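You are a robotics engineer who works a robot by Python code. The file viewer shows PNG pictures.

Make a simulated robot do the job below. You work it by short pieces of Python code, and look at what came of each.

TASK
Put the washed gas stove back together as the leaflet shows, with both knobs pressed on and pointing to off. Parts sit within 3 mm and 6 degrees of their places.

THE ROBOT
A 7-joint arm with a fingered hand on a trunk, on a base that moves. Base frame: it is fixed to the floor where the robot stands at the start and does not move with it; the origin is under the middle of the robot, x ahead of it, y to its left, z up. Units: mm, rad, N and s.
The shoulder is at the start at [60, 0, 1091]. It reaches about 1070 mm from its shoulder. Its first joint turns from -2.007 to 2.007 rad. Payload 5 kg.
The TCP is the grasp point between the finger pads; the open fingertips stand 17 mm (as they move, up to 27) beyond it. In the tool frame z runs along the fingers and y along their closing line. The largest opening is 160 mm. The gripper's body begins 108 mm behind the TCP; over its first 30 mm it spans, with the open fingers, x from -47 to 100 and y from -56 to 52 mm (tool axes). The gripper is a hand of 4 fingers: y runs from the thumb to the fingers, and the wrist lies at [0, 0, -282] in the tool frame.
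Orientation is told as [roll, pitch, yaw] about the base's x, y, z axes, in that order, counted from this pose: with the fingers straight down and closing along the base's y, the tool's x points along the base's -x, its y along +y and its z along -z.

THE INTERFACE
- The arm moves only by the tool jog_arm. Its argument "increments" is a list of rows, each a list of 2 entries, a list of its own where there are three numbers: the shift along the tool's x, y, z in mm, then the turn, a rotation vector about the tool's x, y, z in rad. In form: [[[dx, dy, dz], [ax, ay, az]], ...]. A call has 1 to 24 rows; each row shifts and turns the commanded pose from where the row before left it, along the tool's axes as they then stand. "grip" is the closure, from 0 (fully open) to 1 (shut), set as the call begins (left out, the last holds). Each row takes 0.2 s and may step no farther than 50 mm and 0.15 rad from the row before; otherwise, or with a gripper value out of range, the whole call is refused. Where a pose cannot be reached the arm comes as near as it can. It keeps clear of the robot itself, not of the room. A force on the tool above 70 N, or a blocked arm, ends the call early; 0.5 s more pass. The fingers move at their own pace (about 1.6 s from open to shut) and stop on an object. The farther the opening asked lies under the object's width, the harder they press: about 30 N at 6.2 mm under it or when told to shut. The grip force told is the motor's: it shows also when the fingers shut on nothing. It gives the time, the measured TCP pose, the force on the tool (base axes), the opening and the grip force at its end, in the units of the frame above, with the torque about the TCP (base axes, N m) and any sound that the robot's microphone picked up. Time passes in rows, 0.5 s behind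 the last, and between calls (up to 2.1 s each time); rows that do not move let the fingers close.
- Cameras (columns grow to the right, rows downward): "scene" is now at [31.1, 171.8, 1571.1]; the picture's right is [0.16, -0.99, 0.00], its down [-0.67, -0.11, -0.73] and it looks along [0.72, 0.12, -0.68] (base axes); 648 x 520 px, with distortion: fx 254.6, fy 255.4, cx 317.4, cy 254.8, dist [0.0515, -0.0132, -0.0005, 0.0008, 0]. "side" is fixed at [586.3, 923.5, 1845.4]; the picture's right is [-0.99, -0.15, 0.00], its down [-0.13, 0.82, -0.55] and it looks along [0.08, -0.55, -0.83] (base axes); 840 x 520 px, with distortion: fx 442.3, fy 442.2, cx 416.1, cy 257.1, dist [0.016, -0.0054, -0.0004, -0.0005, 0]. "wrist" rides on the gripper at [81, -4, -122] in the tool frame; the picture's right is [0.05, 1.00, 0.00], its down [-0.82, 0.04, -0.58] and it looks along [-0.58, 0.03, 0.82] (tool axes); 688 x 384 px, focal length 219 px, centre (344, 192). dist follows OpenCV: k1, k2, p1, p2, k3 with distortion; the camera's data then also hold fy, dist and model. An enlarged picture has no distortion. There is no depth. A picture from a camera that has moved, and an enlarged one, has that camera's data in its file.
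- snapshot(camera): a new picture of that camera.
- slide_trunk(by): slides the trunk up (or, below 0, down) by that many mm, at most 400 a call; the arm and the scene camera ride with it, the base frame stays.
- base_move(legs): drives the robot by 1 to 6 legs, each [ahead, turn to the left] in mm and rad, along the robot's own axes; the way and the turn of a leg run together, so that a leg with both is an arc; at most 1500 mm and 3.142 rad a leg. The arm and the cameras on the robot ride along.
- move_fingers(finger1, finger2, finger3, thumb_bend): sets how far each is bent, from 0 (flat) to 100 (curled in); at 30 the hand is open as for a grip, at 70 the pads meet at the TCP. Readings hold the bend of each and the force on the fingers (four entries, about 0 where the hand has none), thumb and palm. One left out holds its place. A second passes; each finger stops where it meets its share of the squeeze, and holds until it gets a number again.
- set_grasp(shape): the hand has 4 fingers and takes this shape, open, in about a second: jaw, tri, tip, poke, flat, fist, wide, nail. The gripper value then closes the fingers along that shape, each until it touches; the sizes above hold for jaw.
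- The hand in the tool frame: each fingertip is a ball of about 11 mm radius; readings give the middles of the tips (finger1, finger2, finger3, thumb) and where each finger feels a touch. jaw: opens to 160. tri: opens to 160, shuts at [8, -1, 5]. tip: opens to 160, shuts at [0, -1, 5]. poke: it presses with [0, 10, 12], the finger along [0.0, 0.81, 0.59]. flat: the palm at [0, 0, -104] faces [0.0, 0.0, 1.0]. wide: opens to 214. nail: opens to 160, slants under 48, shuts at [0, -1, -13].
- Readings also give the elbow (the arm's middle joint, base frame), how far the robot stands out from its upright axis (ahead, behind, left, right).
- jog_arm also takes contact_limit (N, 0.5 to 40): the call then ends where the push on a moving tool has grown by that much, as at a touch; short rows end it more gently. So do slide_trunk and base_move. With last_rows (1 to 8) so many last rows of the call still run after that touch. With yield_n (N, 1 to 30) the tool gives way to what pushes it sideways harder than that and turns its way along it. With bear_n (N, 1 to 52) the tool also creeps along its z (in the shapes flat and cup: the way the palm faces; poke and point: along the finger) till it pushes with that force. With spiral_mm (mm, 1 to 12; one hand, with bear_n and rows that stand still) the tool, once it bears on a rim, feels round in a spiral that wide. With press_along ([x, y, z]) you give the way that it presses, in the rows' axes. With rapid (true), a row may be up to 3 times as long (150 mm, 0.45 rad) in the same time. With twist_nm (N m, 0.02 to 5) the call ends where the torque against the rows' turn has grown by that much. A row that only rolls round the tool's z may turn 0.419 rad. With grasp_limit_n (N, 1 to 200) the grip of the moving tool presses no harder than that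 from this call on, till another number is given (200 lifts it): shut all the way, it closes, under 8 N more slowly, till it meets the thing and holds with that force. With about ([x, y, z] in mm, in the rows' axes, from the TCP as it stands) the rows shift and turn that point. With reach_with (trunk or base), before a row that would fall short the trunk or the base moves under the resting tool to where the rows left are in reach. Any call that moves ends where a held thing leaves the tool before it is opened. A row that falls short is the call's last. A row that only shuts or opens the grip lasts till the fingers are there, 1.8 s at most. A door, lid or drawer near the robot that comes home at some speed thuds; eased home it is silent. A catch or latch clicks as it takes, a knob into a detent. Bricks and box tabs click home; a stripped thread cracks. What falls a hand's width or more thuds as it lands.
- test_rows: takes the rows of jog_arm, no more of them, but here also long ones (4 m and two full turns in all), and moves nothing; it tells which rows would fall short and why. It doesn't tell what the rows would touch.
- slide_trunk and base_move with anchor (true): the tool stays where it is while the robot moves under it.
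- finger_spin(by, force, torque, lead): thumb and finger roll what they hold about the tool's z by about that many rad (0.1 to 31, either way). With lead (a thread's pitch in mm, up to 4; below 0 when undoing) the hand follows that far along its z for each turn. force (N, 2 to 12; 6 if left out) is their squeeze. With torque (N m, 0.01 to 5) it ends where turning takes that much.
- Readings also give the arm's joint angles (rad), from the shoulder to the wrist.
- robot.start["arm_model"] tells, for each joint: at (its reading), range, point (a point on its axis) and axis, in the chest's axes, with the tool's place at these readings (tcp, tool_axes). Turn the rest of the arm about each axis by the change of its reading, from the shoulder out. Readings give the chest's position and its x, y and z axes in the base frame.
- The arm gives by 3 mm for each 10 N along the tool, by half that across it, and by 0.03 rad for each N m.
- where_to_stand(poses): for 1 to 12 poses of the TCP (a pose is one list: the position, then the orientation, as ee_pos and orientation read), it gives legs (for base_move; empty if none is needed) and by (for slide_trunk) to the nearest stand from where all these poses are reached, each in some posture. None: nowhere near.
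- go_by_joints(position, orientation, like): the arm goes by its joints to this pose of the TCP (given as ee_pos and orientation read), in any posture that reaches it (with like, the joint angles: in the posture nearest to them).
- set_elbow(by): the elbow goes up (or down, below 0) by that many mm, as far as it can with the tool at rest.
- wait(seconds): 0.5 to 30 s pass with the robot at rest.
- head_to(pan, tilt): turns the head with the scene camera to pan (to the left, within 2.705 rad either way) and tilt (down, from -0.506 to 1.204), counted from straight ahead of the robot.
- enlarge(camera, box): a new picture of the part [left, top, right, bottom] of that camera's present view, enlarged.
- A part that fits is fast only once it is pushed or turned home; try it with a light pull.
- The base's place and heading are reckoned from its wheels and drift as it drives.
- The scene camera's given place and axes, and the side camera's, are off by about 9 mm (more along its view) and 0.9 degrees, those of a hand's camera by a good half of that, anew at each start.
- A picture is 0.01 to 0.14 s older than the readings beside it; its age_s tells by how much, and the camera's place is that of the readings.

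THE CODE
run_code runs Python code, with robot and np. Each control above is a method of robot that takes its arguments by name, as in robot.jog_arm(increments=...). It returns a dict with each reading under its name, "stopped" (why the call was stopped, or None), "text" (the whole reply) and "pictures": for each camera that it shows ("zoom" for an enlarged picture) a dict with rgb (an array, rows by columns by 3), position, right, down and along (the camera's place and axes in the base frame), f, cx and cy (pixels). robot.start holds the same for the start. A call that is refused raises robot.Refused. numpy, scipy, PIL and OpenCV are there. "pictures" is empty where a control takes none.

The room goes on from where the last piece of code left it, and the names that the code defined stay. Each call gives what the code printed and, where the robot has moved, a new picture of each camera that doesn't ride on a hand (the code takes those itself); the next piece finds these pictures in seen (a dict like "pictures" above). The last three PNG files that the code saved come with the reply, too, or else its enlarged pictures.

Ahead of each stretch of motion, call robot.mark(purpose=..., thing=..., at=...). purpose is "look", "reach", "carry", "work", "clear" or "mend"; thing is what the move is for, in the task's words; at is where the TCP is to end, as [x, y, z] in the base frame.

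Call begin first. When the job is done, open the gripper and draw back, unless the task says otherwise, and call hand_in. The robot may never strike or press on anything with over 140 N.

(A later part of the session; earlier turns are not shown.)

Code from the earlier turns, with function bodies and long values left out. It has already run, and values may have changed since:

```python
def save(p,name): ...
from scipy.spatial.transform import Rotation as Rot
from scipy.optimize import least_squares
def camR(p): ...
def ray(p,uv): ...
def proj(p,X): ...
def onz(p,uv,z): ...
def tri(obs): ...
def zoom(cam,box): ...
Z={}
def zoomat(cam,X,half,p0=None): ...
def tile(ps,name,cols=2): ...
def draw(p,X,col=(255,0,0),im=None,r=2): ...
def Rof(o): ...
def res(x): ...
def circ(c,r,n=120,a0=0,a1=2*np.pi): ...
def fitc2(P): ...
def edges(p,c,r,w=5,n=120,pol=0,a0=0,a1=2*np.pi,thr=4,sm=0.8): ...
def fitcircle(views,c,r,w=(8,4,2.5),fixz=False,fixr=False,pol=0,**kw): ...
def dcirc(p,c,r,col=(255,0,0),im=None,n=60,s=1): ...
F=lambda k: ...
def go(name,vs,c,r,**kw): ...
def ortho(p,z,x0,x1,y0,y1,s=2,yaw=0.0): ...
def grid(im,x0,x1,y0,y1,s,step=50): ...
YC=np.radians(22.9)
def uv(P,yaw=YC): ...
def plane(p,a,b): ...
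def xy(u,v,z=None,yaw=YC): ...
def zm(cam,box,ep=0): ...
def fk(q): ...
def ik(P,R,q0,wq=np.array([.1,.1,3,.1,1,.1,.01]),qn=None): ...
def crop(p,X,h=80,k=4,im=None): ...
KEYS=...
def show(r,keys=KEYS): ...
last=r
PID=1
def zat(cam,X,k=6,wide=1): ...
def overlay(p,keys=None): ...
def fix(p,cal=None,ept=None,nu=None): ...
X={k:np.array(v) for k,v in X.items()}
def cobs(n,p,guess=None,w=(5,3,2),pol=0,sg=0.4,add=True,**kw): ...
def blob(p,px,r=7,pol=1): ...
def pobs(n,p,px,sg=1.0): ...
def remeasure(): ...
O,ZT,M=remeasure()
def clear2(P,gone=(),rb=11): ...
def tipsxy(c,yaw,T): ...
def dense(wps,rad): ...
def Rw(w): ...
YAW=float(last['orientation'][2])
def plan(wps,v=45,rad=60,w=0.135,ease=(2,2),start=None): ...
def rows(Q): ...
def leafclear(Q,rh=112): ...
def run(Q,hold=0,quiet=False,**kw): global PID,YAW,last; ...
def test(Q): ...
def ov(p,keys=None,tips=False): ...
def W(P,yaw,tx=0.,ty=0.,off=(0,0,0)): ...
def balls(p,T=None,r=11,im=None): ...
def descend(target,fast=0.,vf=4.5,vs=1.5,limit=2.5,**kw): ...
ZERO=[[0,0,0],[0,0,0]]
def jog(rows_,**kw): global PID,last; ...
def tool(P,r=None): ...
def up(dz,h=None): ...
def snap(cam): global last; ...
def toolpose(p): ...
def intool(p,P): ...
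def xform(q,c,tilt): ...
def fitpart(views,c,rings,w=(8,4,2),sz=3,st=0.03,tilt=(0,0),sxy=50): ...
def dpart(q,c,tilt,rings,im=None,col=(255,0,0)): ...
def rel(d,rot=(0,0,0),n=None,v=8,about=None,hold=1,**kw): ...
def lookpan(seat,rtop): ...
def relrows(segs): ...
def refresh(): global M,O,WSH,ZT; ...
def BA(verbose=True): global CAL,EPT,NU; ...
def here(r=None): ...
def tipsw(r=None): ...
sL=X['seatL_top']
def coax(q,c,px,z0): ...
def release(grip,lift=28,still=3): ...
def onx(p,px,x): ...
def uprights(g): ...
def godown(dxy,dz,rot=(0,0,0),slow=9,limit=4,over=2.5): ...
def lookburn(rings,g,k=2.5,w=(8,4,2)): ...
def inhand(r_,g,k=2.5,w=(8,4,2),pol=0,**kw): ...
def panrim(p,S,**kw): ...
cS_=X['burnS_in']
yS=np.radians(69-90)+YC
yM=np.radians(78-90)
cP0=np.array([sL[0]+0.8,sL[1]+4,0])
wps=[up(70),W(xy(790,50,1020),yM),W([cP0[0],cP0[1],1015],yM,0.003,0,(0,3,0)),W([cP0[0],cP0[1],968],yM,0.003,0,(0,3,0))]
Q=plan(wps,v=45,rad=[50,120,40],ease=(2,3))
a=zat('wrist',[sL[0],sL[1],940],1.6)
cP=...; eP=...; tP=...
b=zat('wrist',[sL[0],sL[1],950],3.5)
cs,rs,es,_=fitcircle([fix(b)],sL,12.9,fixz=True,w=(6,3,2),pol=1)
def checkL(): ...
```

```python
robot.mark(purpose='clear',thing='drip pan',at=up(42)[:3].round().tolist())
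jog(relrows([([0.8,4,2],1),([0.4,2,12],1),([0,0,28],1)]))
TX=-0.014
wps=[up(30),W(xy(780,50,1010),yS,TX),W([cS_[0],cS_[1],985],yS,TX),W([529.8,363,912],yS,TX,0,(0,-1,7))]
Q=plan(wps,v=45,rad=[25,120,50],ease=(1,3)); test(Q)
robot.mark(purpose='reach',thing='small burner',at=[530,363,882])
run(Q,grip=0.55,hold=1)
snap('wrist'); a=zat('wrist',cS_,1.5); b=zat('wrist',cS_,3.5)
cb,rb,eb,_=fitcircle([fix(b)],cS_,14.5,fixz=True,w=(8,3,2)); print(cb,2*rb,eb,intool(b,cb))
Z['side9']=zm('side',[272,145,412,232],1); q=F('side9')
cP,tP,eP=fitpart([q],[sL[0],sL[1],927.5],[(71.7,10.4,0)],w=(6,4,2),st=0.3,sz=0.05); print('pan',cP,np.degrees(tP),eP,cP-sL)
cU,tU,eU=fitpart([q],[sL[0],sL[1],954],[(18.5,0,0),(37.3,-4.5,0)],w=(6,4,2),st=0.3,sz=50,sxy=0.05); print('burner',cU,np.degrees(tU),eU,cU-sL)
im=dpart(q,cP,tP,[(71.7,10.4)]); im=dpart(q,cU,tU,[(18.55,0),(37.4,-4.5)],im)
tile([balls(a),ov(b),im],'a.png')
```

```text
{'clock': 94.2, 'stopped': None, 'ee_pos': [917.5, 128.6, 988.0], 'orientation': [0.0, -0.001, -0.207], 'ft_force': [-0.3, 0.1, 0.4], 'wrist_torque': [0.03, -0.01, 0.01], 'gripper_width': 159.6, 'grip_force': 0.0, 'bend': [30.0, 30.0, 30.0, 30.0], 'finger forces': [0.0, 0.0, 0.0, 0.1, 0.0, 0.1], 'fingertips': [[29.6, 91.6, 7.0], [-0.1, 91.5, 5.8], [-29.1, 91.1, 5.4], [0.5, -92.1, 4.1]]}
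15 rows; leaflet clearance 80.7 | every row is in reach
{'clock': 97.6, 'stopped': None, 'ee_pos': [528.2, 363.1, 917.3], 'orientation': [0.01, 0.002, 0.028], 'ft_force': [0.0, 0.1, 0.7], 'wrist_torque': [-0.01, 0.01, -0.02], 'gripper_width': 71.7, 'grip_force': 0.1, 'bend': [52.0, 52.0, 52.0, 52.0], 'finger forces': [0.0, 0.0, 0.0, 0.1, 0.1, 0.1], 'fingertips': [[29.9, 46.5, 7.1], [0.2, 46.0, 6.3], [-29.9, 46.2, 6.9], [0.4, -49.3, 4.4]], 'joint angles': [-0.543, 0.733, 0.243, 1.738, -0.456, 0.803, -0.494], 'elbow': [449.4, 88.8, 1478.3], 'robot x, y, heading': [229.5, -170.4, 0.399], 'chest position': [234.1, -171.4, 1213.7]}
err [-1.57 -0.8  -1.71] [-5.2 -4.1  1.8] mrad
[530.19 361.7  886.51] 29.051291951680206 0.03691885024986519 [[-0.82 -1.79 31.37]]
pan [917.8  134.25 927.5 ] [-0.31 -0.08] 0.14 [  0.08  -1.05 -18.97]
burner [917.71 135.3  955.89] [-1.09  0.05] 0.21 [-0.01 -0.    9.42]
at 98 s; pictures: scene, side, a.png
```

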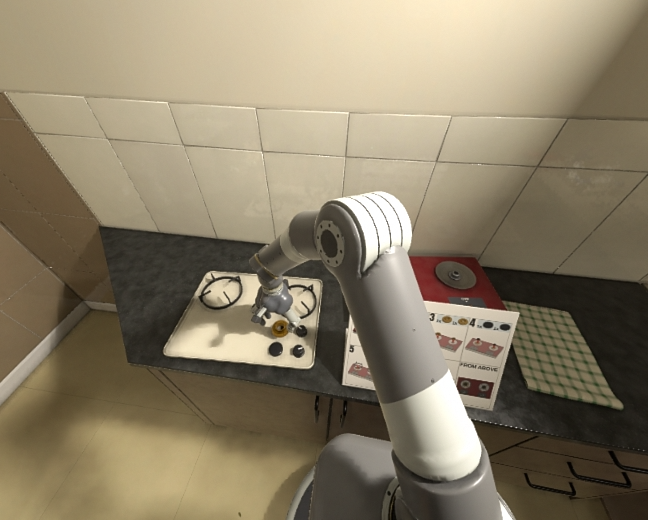

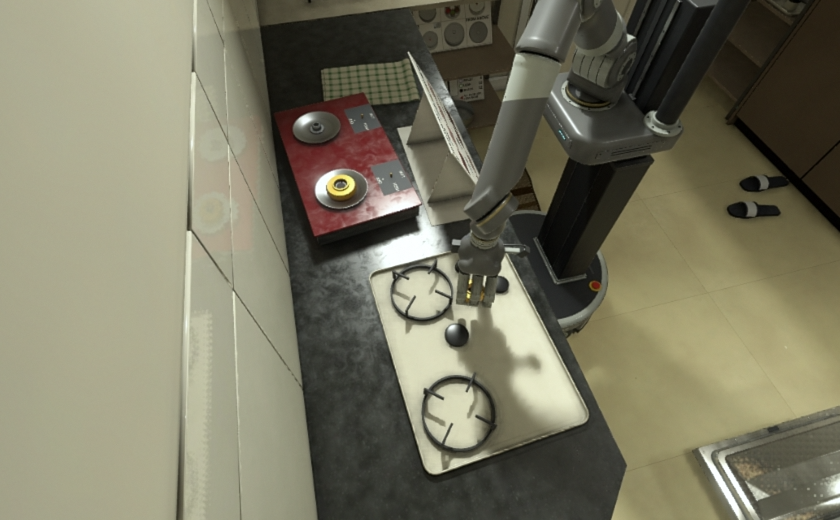

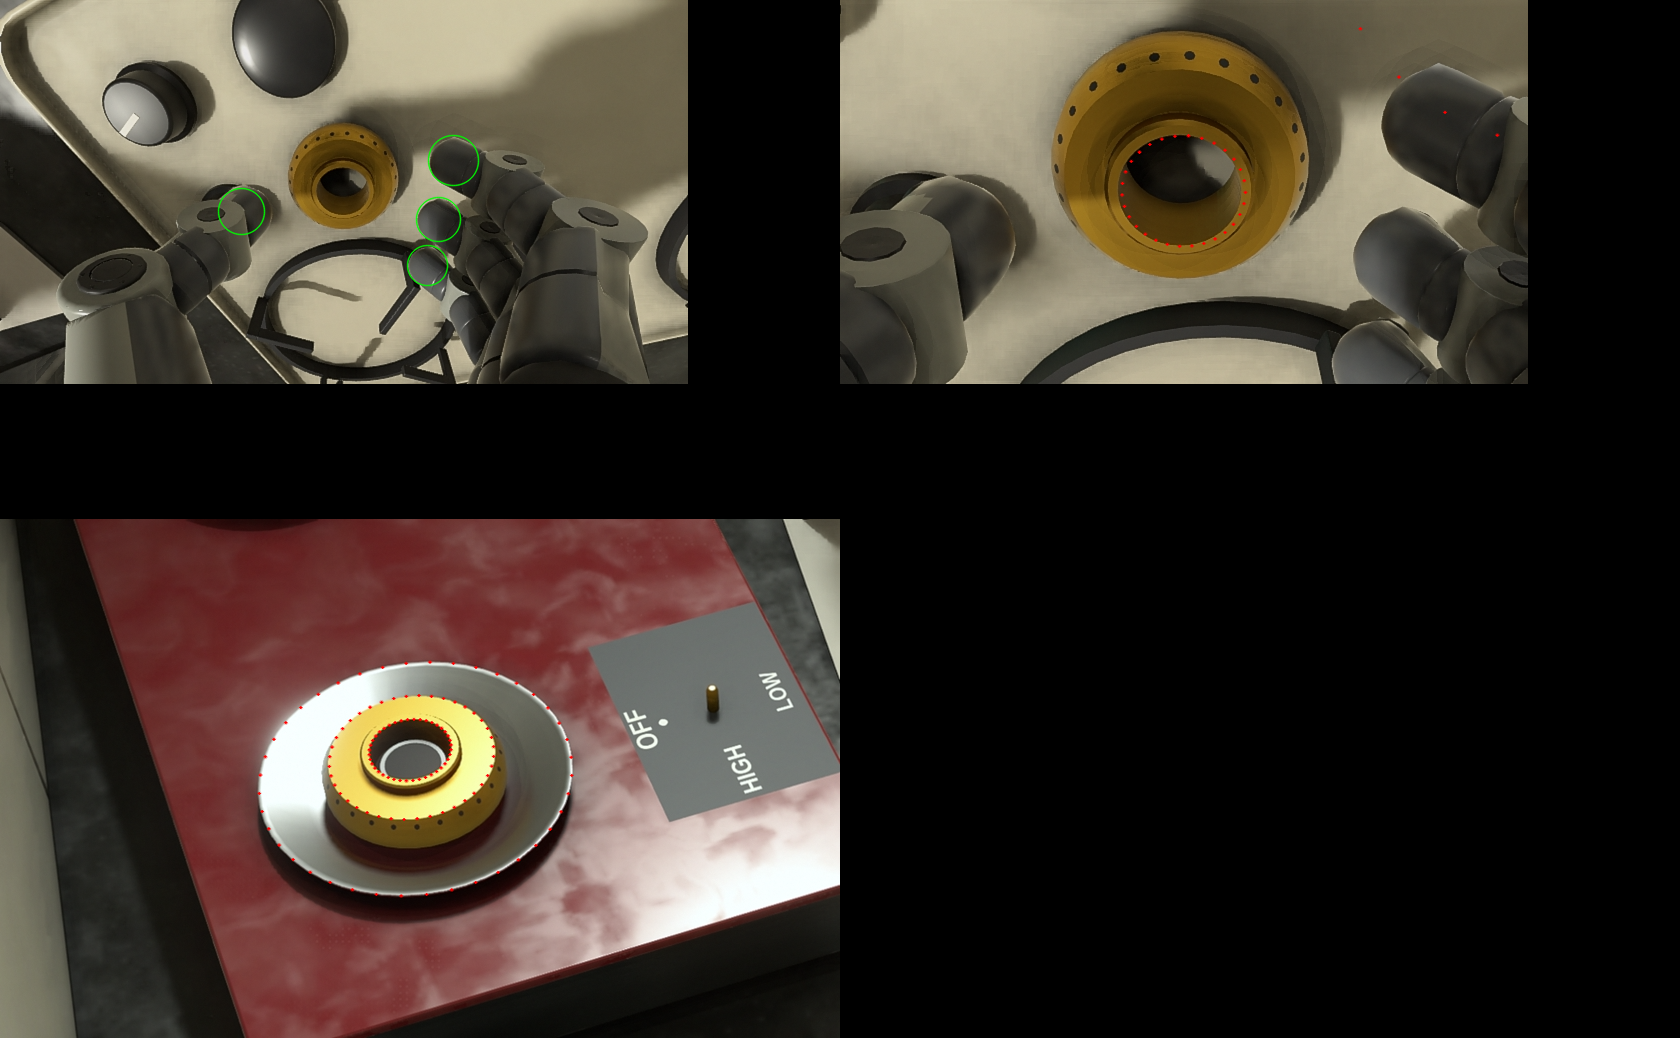

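```python
h=here(); d=Rw(h)@np.array([-0.82,-0.6,0])
godown(d[:2],35.5,slow=8,limit=4,over=1.5)
snap('wrist'); b=zat('wrist',cS_,3)
cb,rb,eb,_=fitcircle([fix(b)],cb,14.5,fixz=True,w=(8,3,2)); tt=intool(b,cb)[0]; print(cb,2*rb,eb,tt,here())
if tt[2]<-2.3 and abs(tt[0])<2 and abs(tt[1]+1.2)<2.5:
    jog([[[0,0,0.6],[0,0,0]]]+[ZERO]*8,grip=1,grasp_limit_n=12)
    jog(relrows([([0,0,3],2),([0,0,9],3)])+[ZERO])
    b,c=inhand(14.5,[0.2,-1.2,tt[2]-0.4]); OFF=intool(b,c)[0]
tile([balls(b)],'a.png',1)
```

```text
{'clock': 98.3, 'stopped': None, 'ee_pos': [530.8, 363.6, 891.0], 'orientation': [0.01, 0.002, 0.028], 'ft_force': [0.6, 0.2, 0.1], 'wrist_torque': [-0.02, 0.0, -0.01], 'gripper_width': 71.7, 'grip_force': 0.0, 'bend': [52.0, 52.0, 52.0, 52.0], 'finger forces': [0.0, 0.0, 0.0, 0.0, 0.0, 0.1], 'fingertips': [[29.9, 46.5, 7.1], [0.2, 46.0, 6.3], [-29.9, 46.2, 6.9], [0.4, -49.3, 4.4]]}
{'clock': 100.3, 'stopped': "stopped in row 6: the force on the tool changed by as much as was asked; the commanded pose now lies on the row's line, as far along as the tool got", 'ee_pos': [530.2, 364.7, 882.5], 'orientation': [0.01, 0.002, 0.028], 'ft_force': [1.2, -0.2, 1.8], 'wrist_torque': [0.0, -0.02, 0.05], 'gripper_width': 71.6, 'grip_force': 0.1, 'bend': [52.0, 52.0, 52.0, 52.0], 'finger forces': [0.0, 0.0, 0.0, 0.0, 0.7, 0.1], 'fingertips': [[29.9, 46.5, 7.1], [0.2, 46.0, 6.3], [-29.9, 46.2, 6.9], [0.4, -49.3, 4.4]], 'touch': [None, None, None, [-1.2, -55.2, 17.6]]}
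[530.14 363.17 886.51] 29.052927361179712 0.03975008507093847 [ 0.28 -2.22 -3.57] [530.34 365.42 882.95   0.03   0.01   0.  ]
{'clock': 102.6, 'stopped': None, 'ee_pos': [530.2, 364.5, 882.5], 'orientation': [0.01, 0.0, 0.028], 'ft_force': [0.8, 0.7, 1.1], 'wrist_torque': [0.0, 0.0, 0.03], 'gripper_width': 49.2, 'grip_force': 11.8, 'bend': [63.0, 56.0, 65.0, 54.0], 'finger forces': [4.2, 2.0, 3.4, 0.0, 9.0, 0.0], 'fingertips': [[29.8, 22.5, 6.9], [0.8, 38.4, 6.3], [-29.6, 21.0, 7.1], [-0.4, -45.8, 4.4]], 'touch': [[25.2, 17.8, 7.8], [0.0, 29.3, 5.5], [-26.3, 16.5, 10.5], [1.5, -38.7, 5.7]]}
{'clock': 104.2, 'stopped': None, 'ee_pos': [530.6, 365.1, 893.9], 'orientation': [0.012, 0.002, 0.028], 'ft_force': [0.0, -0.5, -1.9], 'wrist_torque': [-0.01, -0.01, 0.0], 'gripper_width': 48.2, 'grip_force': 12.7, 'bend': [63.0, 57.0, 65.0, 54.0], 'finger forces': [4.1, 2.8, 3.8, 0.0, 10.2, 0.1], 'fingertips': [[29.8, 22.5, 6.9], [0.8, 38.4, 6.3], [-30.0, 20.4, 6.1], [-0.4, -45.8, 4.4]], 'touch': [[25.2, 17.1, 6.8], [0.0, 29.1, 6.2], [-24.2, 15.0, 5.6], [1.9, -34.6, 3.7]]}
held [530.35 361.84 898.77] d 28.90 res 0.02 tool [ 0.6  -2.68 -3.99] tcp [530.86 364.58 894.81   0.03   0.01   0.  ]
at 104 s; pictures: scene, side, a.png
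```

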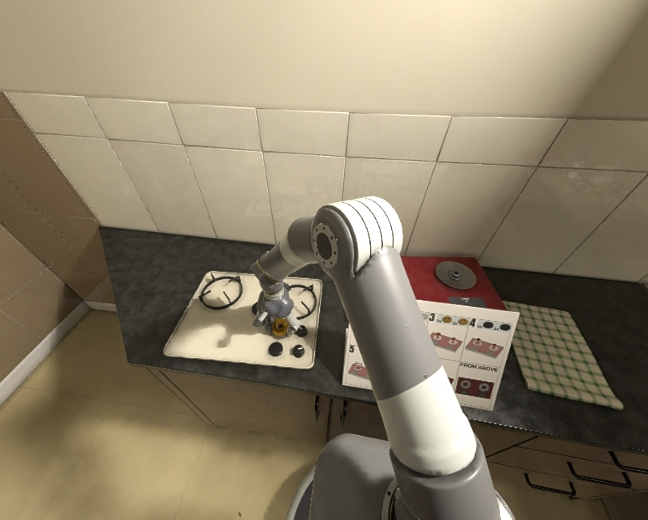

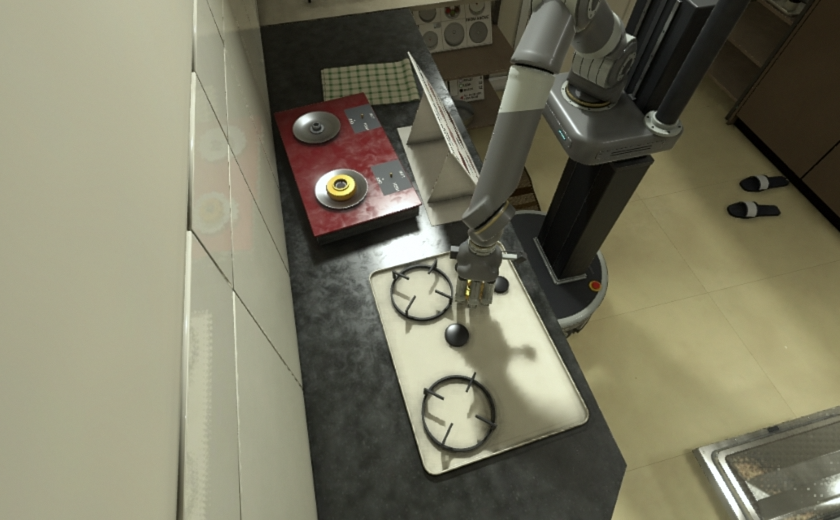

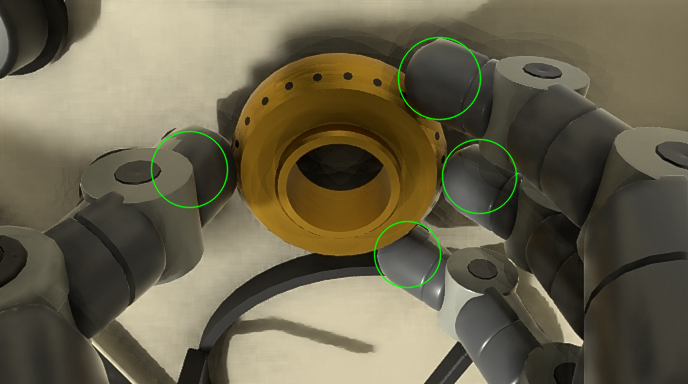

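```python
sR=X['seatR_top']; TX=-0.011; y1=np.radians(50-90)+YC
wps=[up(85),W(xy(800,40,1015),yS-0.1,TX,0,OFF),W(xy(880,-250,1020),y1+0.1,TX,0,OFF),W([sR[0],sR[1],1008],y1,TX,0,OFF),W([sR[0],sR[1],976],y1,TX,0,OFF)]
Q=plan(wps,v=46,rad=[50,150,100,30],ease=(4,3)); test(Q)
robot.mark(purpose='carry',thing='small burner',at=[1055,-95,951])
run(Q,hold=1 if len(Q)<=24 else 0); print(last.get('touch'))
b,c=inhand(14.5,OFF,1.7); cp=panrim(b,sR); print('pan-burner',cp-c,'seat-burner',sR-c)
b2=zat('wrist',c,4); cs,rs,es,E=fitcircle([fix(b2)],[cp[0],cp[1],sR[2]],8.85,fixz=True,fixr=True,pol=1,w=(8,4,2),a0=here()[3]-1.0,a1=here()[3]+1.0); print('boss',cs-c,es,len(E[0][1]))
tile([dcirc(fix(b),cp,71.3,im=dcirc(fix(b),c,14.5)),dcirc(fix(b2),cs,rs)],'a.png')
```

```text
22 rows; leaflet clearance 86.3 | every row is in reach
{'clock': 109.2, 'stopped': None, 'ee_pos': [1056.3, -94.4, 972.2], 'orientation': [0.013, 0.0, -0.295], 'ft_force': [-1.1, 0.6, -2.4], 'wrist_torque': [0.01, 0.01, 0.02], 'gripper_width': 48.5, 'grip_force': 12.0, 'bend': [64.0, 57.0, 65.0, 54.0], 'finger forces': [4.5, 2.8, 4.1, 0.0, 10.0, 0.0], 'fingertips': [[29.8, 22.5, 6.9], [0.8, 38.4, 6.3], [-30.0, 20.4, 6.1], [-0.4, -45.8, 4.4]], 'joint angles': [0.36, 1.22, 0.086, 0.595, -0.538, 1.578, -1.655], 'elbow': [665.5, -131.9, 1307.2], 'robot x, y, heading': [229.5, -170.4, 0.399], 'chest position': [234.5, -171.5, 1213.7]}
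err [0.33 0.49 0.16] [ 3.5  1.9 -0.5] mrad
[[25.4, 17.0, 7.0], [-0.2, 28.7, 5.9], [-23.7, 14.6, 5.6], [1.7, -35.1, 4.0]]
held [1054.21  -96.75  974.59] d 28.81 res 0.03 tool [ 0.6  -2.48 -3.99] tcp [1055.5   -94.5   970.63   -0.29    0.01   -0.  ]
pan rim [1053.34  -98.06  938.3 ] d 142.04 res 0.07 n 67
pan-burner [ -0.88  -1.31 -36.29] seat-burner [  0.38  -0.56 -28.13]
boss [ -0.74  -1.04 -28.13] 0.012077372363744843 120
at 109 s; pictures: scene, side, a.png
```

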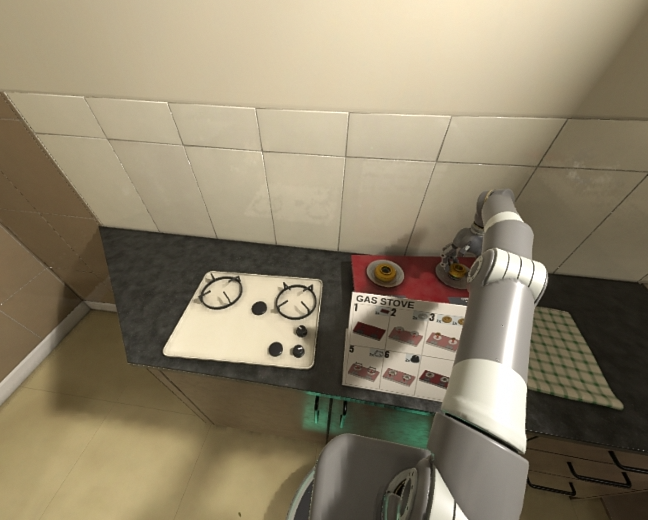

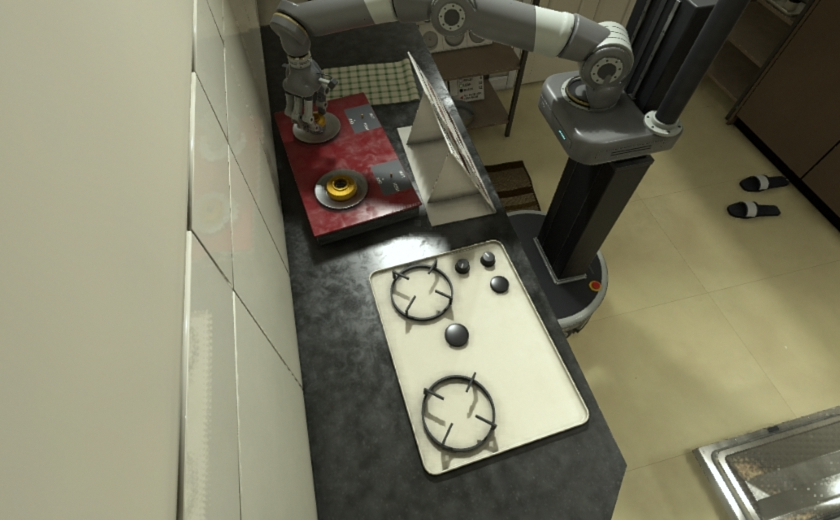

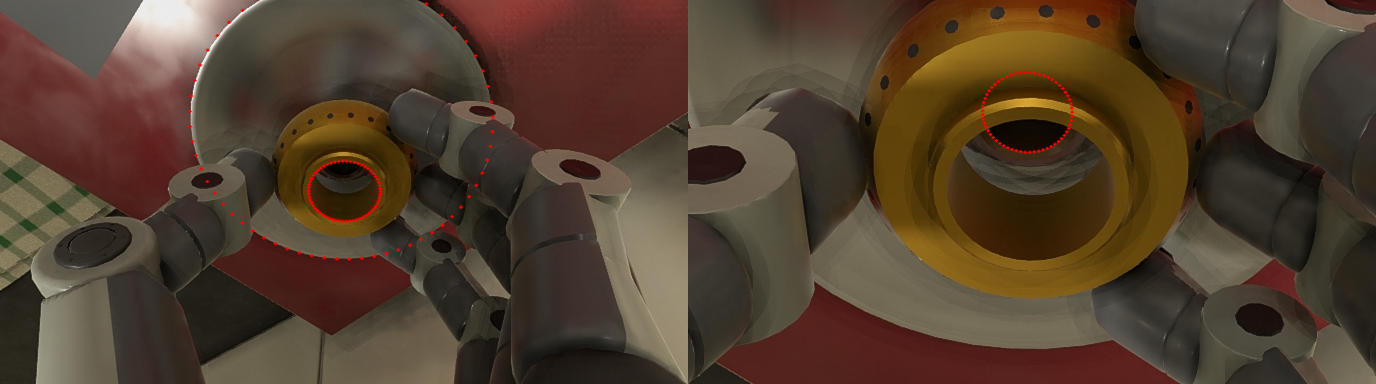

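```python
jog(relrows([([-0.4,-1.0,-3],1),([0,0,-13.5],4),([0,0,-6],5)]),contact_limit=3.5)
b,c=inhand(14.5,OFF,1.7); cp=panrim(b,sR); print('pan-burner',cp-c)
b2=zat('wrist',c,4); tile([b,b2],'a.png')
```

```text
{'clock': 112.0, 'stopped': "stopped in row 10: the force on the tool changed by as much as was asked; the commanded pose now lies on the row's line, as far along as the tool got", 'ee_pos': [1055.4, -97.0, 952.0], 'orientation': [0.013, 0.002, -0.295], 'ft_force': [0.0, 0.1, -1.0], 'wrist_torque': [0.03, 0.04, 0.01], 'gripper_width': 48.5, 'grip_force': 11.9, 'bend': [64.0, 57.0, 65.0, 54.0], 'finger forces': [5.0, 2.9, 4.0, 0.0, 10.4, 0.0], 'fingertips': [[29.8, 22.5, 6.9], [0.8, 38.4, 6.3], [-30.0, 20.4, 6.1], [-0.4, -45.8, 4.4]], 'touch': [[25.3, 17.1, 7.1], [-0.1, 28.7, 5.9], [-24.2, 14.2, 6.1], [1.7, -34.9, 4.1]]}
held [1054.08  -97.5   956.71] d 28.76 res 0.03 tool [ 0.57 -2.52 -3.99] tcp [1055.37  -95.21  952.75   -0.3     0.01   -0.  ]
pan rim [1054.14  -97.86  938.3 ] d 143.80 res 0.05 n 70
pan-burner [  0.06  -0.36 -18.41]
at 112 s; pictures: scene, side, a.png
```

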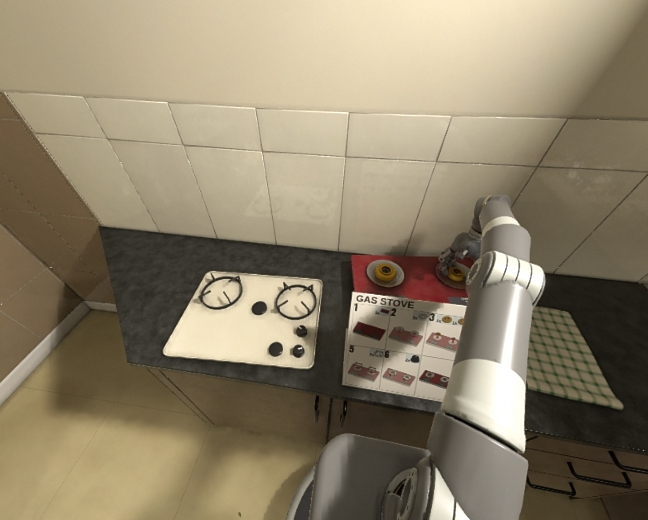

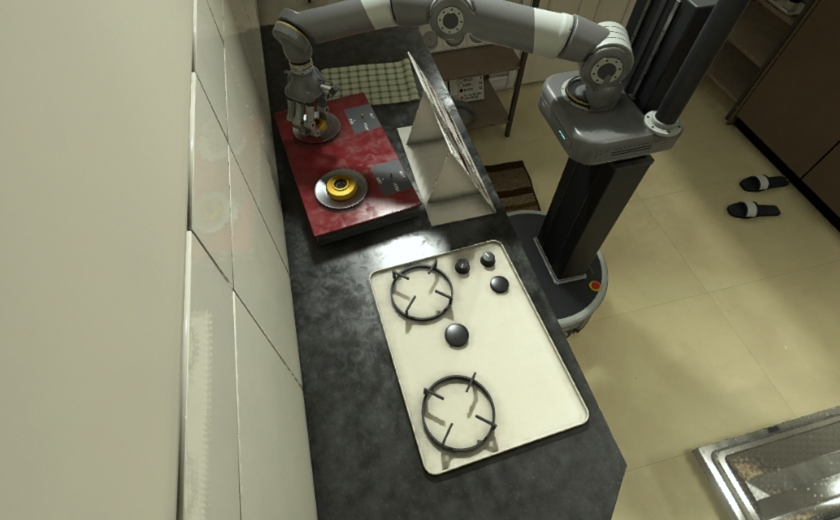

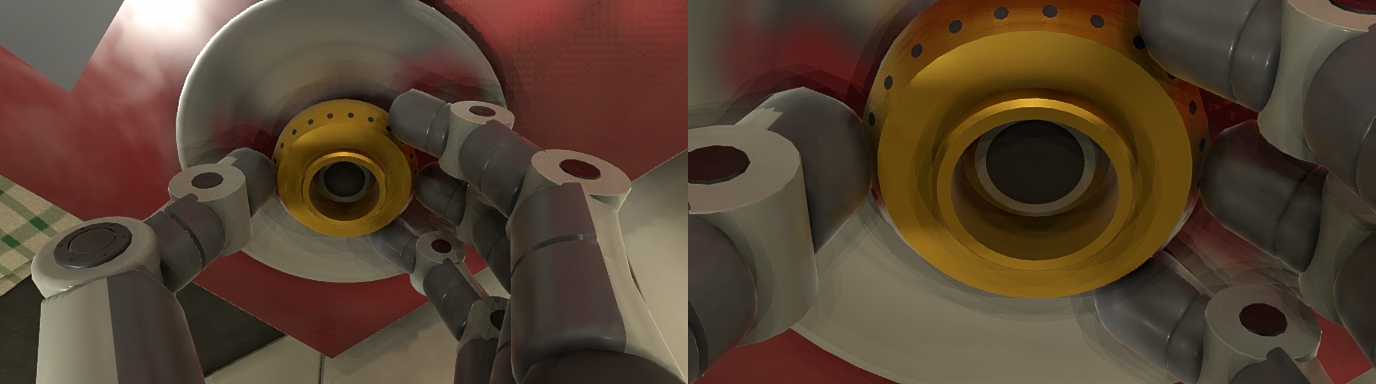

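```python
robot.mark(purpose='clear',thing='small burner',at=up(32)[:3].round().tolist())
last=robot.move_fingers(finger1=59,finger2=53.5,finger3=59.5,thumb_bend=52); PID+=1; show(last,KEYS[:11]+['touch'])
jog(relrows([([0,0,8],1),([0,0,26],2)]))
snap('wrist'); b=zat('wrist',[sR[0],sR[1],945],1.7); Z['side10']=zm('side',[270,88,410,175],1)
cP,tP,eP=fitpart([fix(b),F('side10')],[sR[0],sR[1],927.5],[(71.4,10.4,0)],w=(8,4,2),st=0.3,sz=3); print('pan',cP,np.degrees(tP),eP,cP-sR)
refresh()
ims=[]
for v,k_ in[('w4','capL'),('w3_panB','capL'),('w2_panB','capL'),('w2_panB','capS'),('w1_panB','capS'),('w_tray1','capL')]:
    q=crop(F(v),np.r_[O[k_][0],868],80 if v!='w1_panB' else 106,4 if v!='w1_panB' else 3); g=q['rgb'].astype(float); q['rgb']=(255*np.clip(g/200,0,1)**0.55).astype(np.uint8); ims.append(q)
tile(ims,'b.png',3); tile([b,Z['side10']],'a.png')
```

```text
{'clock': 113.2, 'stopped': None, 'ee_pos': [1056.0, -95.9, 950.7], 'orientation': [0.013, 0.0, -0.295], 'ft_force': [-0.9, -0.6, -0.2], 'wrist_torque': [0.0, 0.0, -0.01], 'gripper_width': 69.9, 'grip_force': 0.1, 'bend': [59.0, 53.0, 59.0, 53.0], 'finger forces': [0.0, 0.0, 0.0, 0.0, 0.0, 0.0], 'fingertips': [[29.4, 31.9, 7.2], [0.1, 43.8, 6.9], [-30.0, 32.4, 5.9], [0.2, -47.6, 3.3]]}
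{'clock': 114.2, 'stopped': None, 'ee_pos': [1055.4, -95.0, 985.6], 'orientation': [0.014, -0.001, -0.295], 'ft_force': [-0.6, -0.4, 0.9], 'wrist_torque': [-0.01, 0.01, 0.02], 'gripper_width': 70.8, 'grip_force': 0.1, 'bend': [59.0, 53.0, 59.0, 52.0], 'finger forces': [0.0, 0.0, 0.1, 0.1, 0.1, 0.0], 'fingertips': [[29.4, 31.9, 7.2], [0.4, 44.9, 6.0], [-30.0, 32.4, 5.9], [0.2, -47.6, 3.3]]}
pan [1053.14  -96.71  928.49] [-0.36  0.43] 0.16 [ -1.45   0.6  -17.96]
at 114 s; pictures: scene, side, b.png, a.png
```

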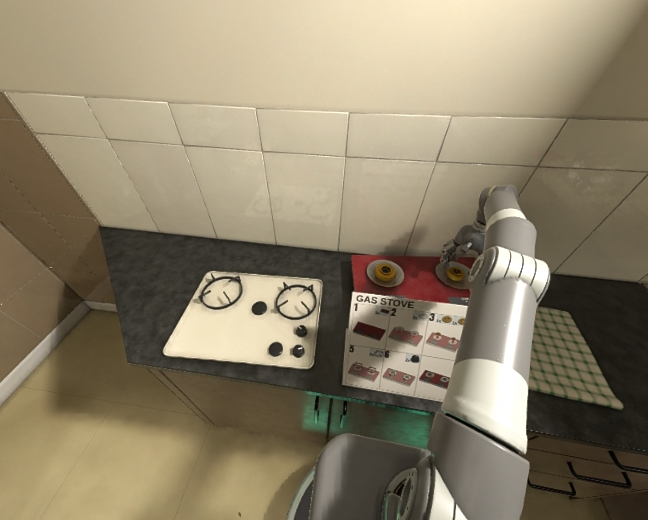

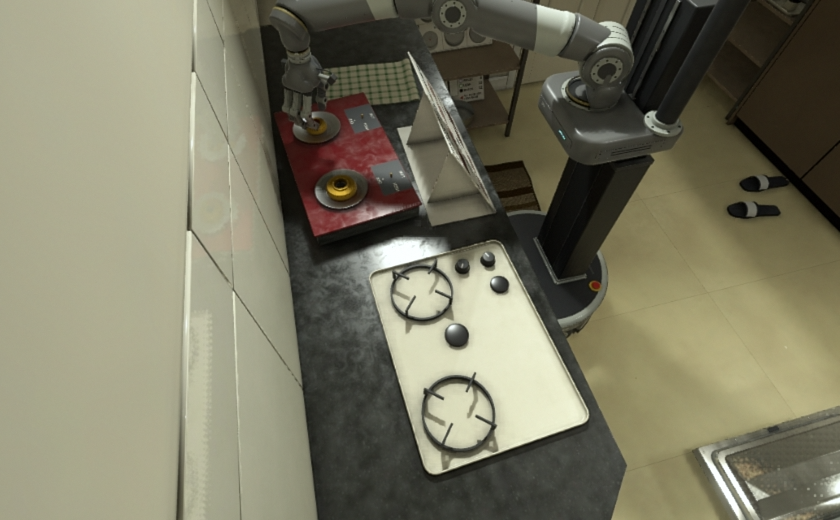

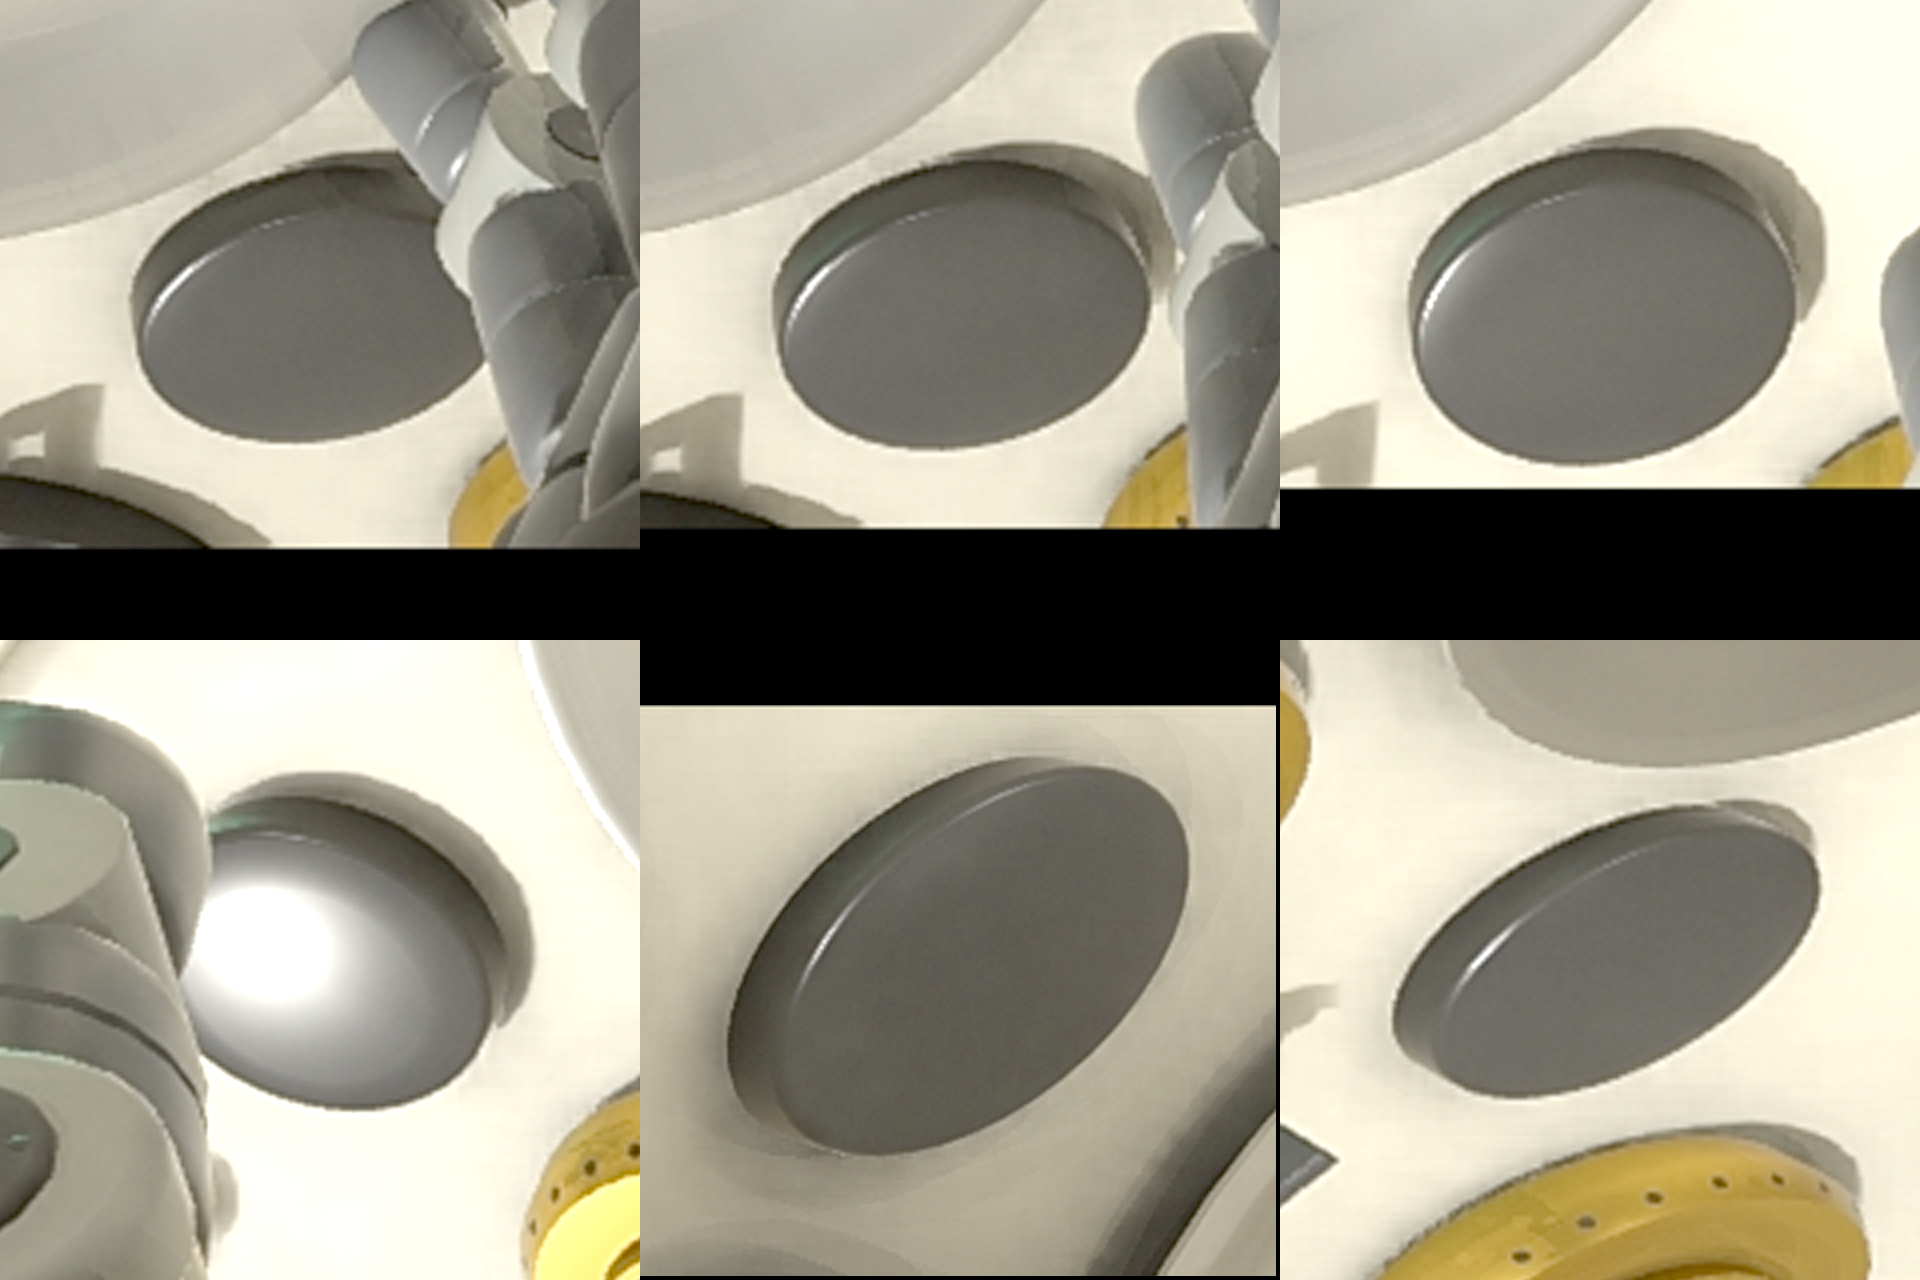

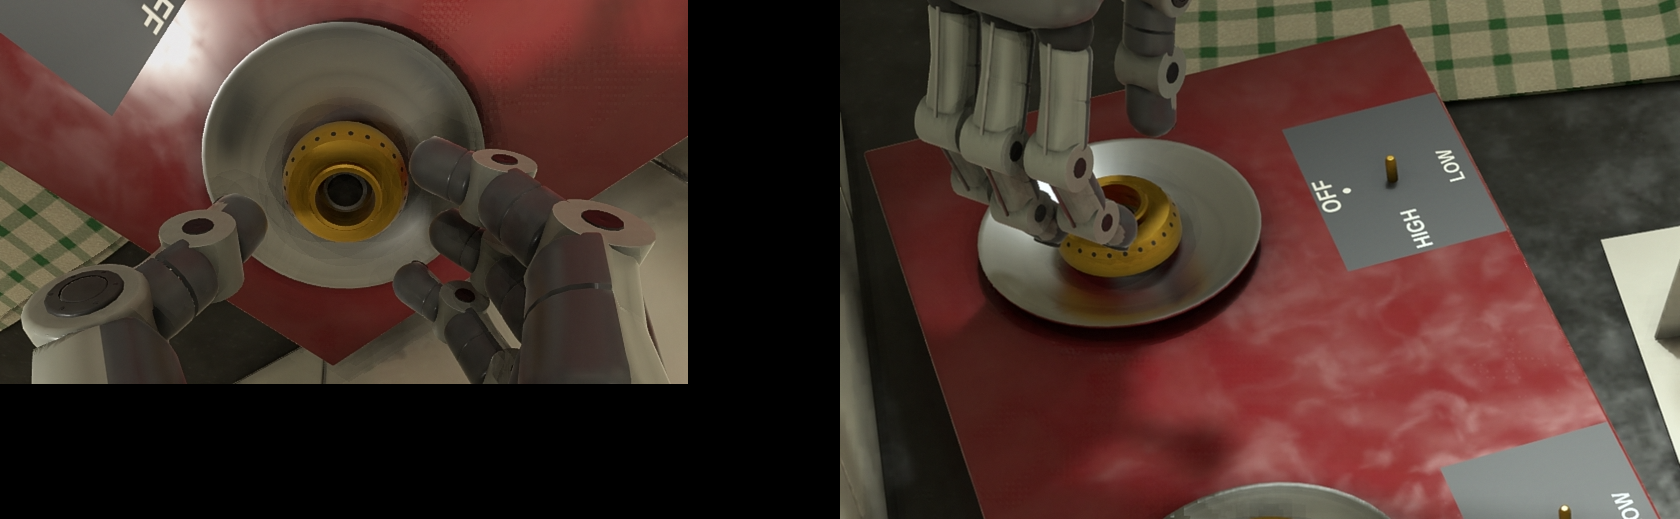

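```python
def cylfit(qs,c,r_,z0,h,w=(6,4,2),free=(0,1,2,3,4),m=0.35,taper=0):
    x=np.array([c[0],c[1],z0,r_,h],float); free=list(free)
    for ww in w:
        E=[]
        for q in qs:
            az=np.arctan2(*(q['position'][:2]-x[:2])[::-1])
            E.append((q,edges(q,[x[0],x[1],x[2]],x[3],ww,pol=1,a0=az-np.pi/2+m,a1=az+np.pi/2-m,n=50),0))
            E.append((q,edges(q,[x[0],x[1],x[2]+x[4]],x[3]-taper,ww,pol=1,a0=az+np.pi/2+m,a1=az+3*np.pi/2-m,n=50),1))
        def f(y):
            z=x.copy(); z[free]=y
            return np.concatenate([np.linalg.norm(onz(q,e,z[2]+k*z[4])[:,:2]-z[:2],axis=1)-z[3]+k*taper for q,e,k in E if len(e)])
        s=least_squares(f,x[free],loss='cauchy',f_scale=0.2); x[free]=s.x
    return x,round(float(np.median(np.abs(s.fun))),2)
for v in('w2_panB','w3_panB','w_tray1','side_burnL','scene_burnL'): print('L',v,*cylfit([F(v)],O['capL'][0],29,863.3,7,free=(0,1,3,4)))
for v in('w1_panB','w_tray1','side_knob1','scene_knob1'): print('S',v,*cylfit([F(v)],O['capS'][0],24,863.3,7,free=(0,1,3,4)))
```

```text
L w2_panB [555.22 485.88 863.3   28.66   8.05] 0.09
L w3_panB [554.82 485.92 863.3   28.57   8.18] 0.09
L w_tray1 [555.51 485.2  863.3   28.56   8.47] 0.1
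L side_burnL [556.51 486.43 863.3   28.86   8.31] 0.04
L scene_burnL [555.88 486.29 863.3   28.81   8.27] 0.06
S w1_panB [463.34 330.43 863.3   23.71   8.42] 0.06
S w_tray1 [462.69 329.91 863.3   23.65   8.36] 0.07
S side_knob1 [463.39 330.37 863.3   23.82   8.24] 0.02
S scene_knob1 [462.65 330.34 863.3   23.83   8.16] 0.04
at 114 s; pictures: none, as the robot has not moved
```

```python
cC=np.array([555.4,486.0,863.5]); yC=np.radians(128-90)+YC
wps=[up(35),W(xy(860,-200,1022),YAW+0.45),W(xy(770,80,1010),yC-0.2),W([cC[0],cC[1],985],yC),W([cC[0],cC[1],945],yC)]
Q=plan(wps,v=47,rad=[30,150,120,40],ease=(1,3)); test(Q)
robot.mark(purpose='reach',thing='big burner cap',at=[555,486,875])
run(Q)
last=robot.set_grasp(shape='nail'); PID+=1; show(last,KEYS[:11])
Q=np.linspace(here(),W([cC[0],cC[1],912],yC),7); run(Q,grip=0.585)
snap('wrist'); a=zat('wrist',cC+[0,0,30],1.3)
Z['side11']=zm('side',[390,270,530,380],1); snap('scene'); Z['s11']=zat('scene',cC+[0,0,50])
tile([balls(a),balls(Z['side11']),balls(Z['s11'])],'a.png')
```

```text
20 rows; leaflet clearance 77.4 | every row is in reach
{'clock': 118.7, 'stopped': None, 'ee_pos': [558.1, 485.9, 942.8], 'orientation': [-0.003, 0.002, 1.059], 'ft_force': [-0.5, 0.3, -0.6], 'wrist_torque': [0.03, 0.01, -0.05], 'gripper_width': 70.8, 'grip_force': 0.0, 'bend': [59.0, 53.0, 59.0, 52.0], 'finger forces': [0.0, 0.0, 0.0, 0.0, 0.1, 0.0], 'fingertips': [[29.4, 31.9, 7.2], [0.4, 44.9, 6.0], [-30.0, 32.4, 5.9], [0.2, -47.6, 3.3]], 'joint angles': [-0.548, 0.993, 0.4, 1.189, -0.724, 1.215, -1.583], 'elbow': [477.0, 139.4, 1391.9], 'robot x, y, heading': [229.5, -170.4, 0.399], 'chest position': [234.0, -171.3, 1213.7]}
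err [ 2.7 -0.1 -2.2] [-3.9 -3.2 -1.6] mrad
{'clock': 119.6, 'stopped': None, 'ee_pos': [558.3, 485.9, 942.8], 'orientation': [-0.001, 0.002, 1.059], 'ft_force': [-0.4, -0.1, -0.3], 'wrist_torque': [-0.02, 0.0, 0.04], 'gripper_width': 160.0, 'grip_force': 0.2, 'bend': [4.0, 30.0, 9.0, 31.0], 'finger forces': [0.1, 0.0, 0.0, 0.0, 0.0, 0.0], 'fingertips': [[29.7, 122.2, -12.2], [-0.1, 89.6, 7.0], [-29.4, 115.7, -7.6], [-1.0, -87.9, 4.4]]}
{'clock': 121.3, 'stopped': None, 'ee_pos': [556.8, 487.3, 911.5], 'orientation': [-0.001, 0.002, 1.059], 'ft_force': [-0.2, 0.2, 0.2], 'wrist_torque': [0.0, 0.01, -0.01], 'gripper_width': 77.0, 'grip_force': 0.0, 'bend': [2.0, 54.0, 2.0, 48.0], 'finger forces': [0.0, 0.1, 0.1, 0.0, 0.1, 0.0], 'fingertips': [[29.9, 123.9, -15.2], [0.1, 44.2, 3.6], [-29.3, 122.8, -13.2], [0.0, -55.3, 3.4]], 'joint angles': [-0.553, 1.038, 0.393, 1.189, -0.724, 1.162, -1.555], 'elbow': [480.4, 145.8, 1376.0], 'robot x, y, heading': [229.6, -170.4, 0.399], 'chest position': [234.1, -171.2, 1213.7]}
err [ 1.4  1.3 -0.5] [-3.9 -2.2  0.1] mrad
at 122 s; pictures: scene, side, a.png
```

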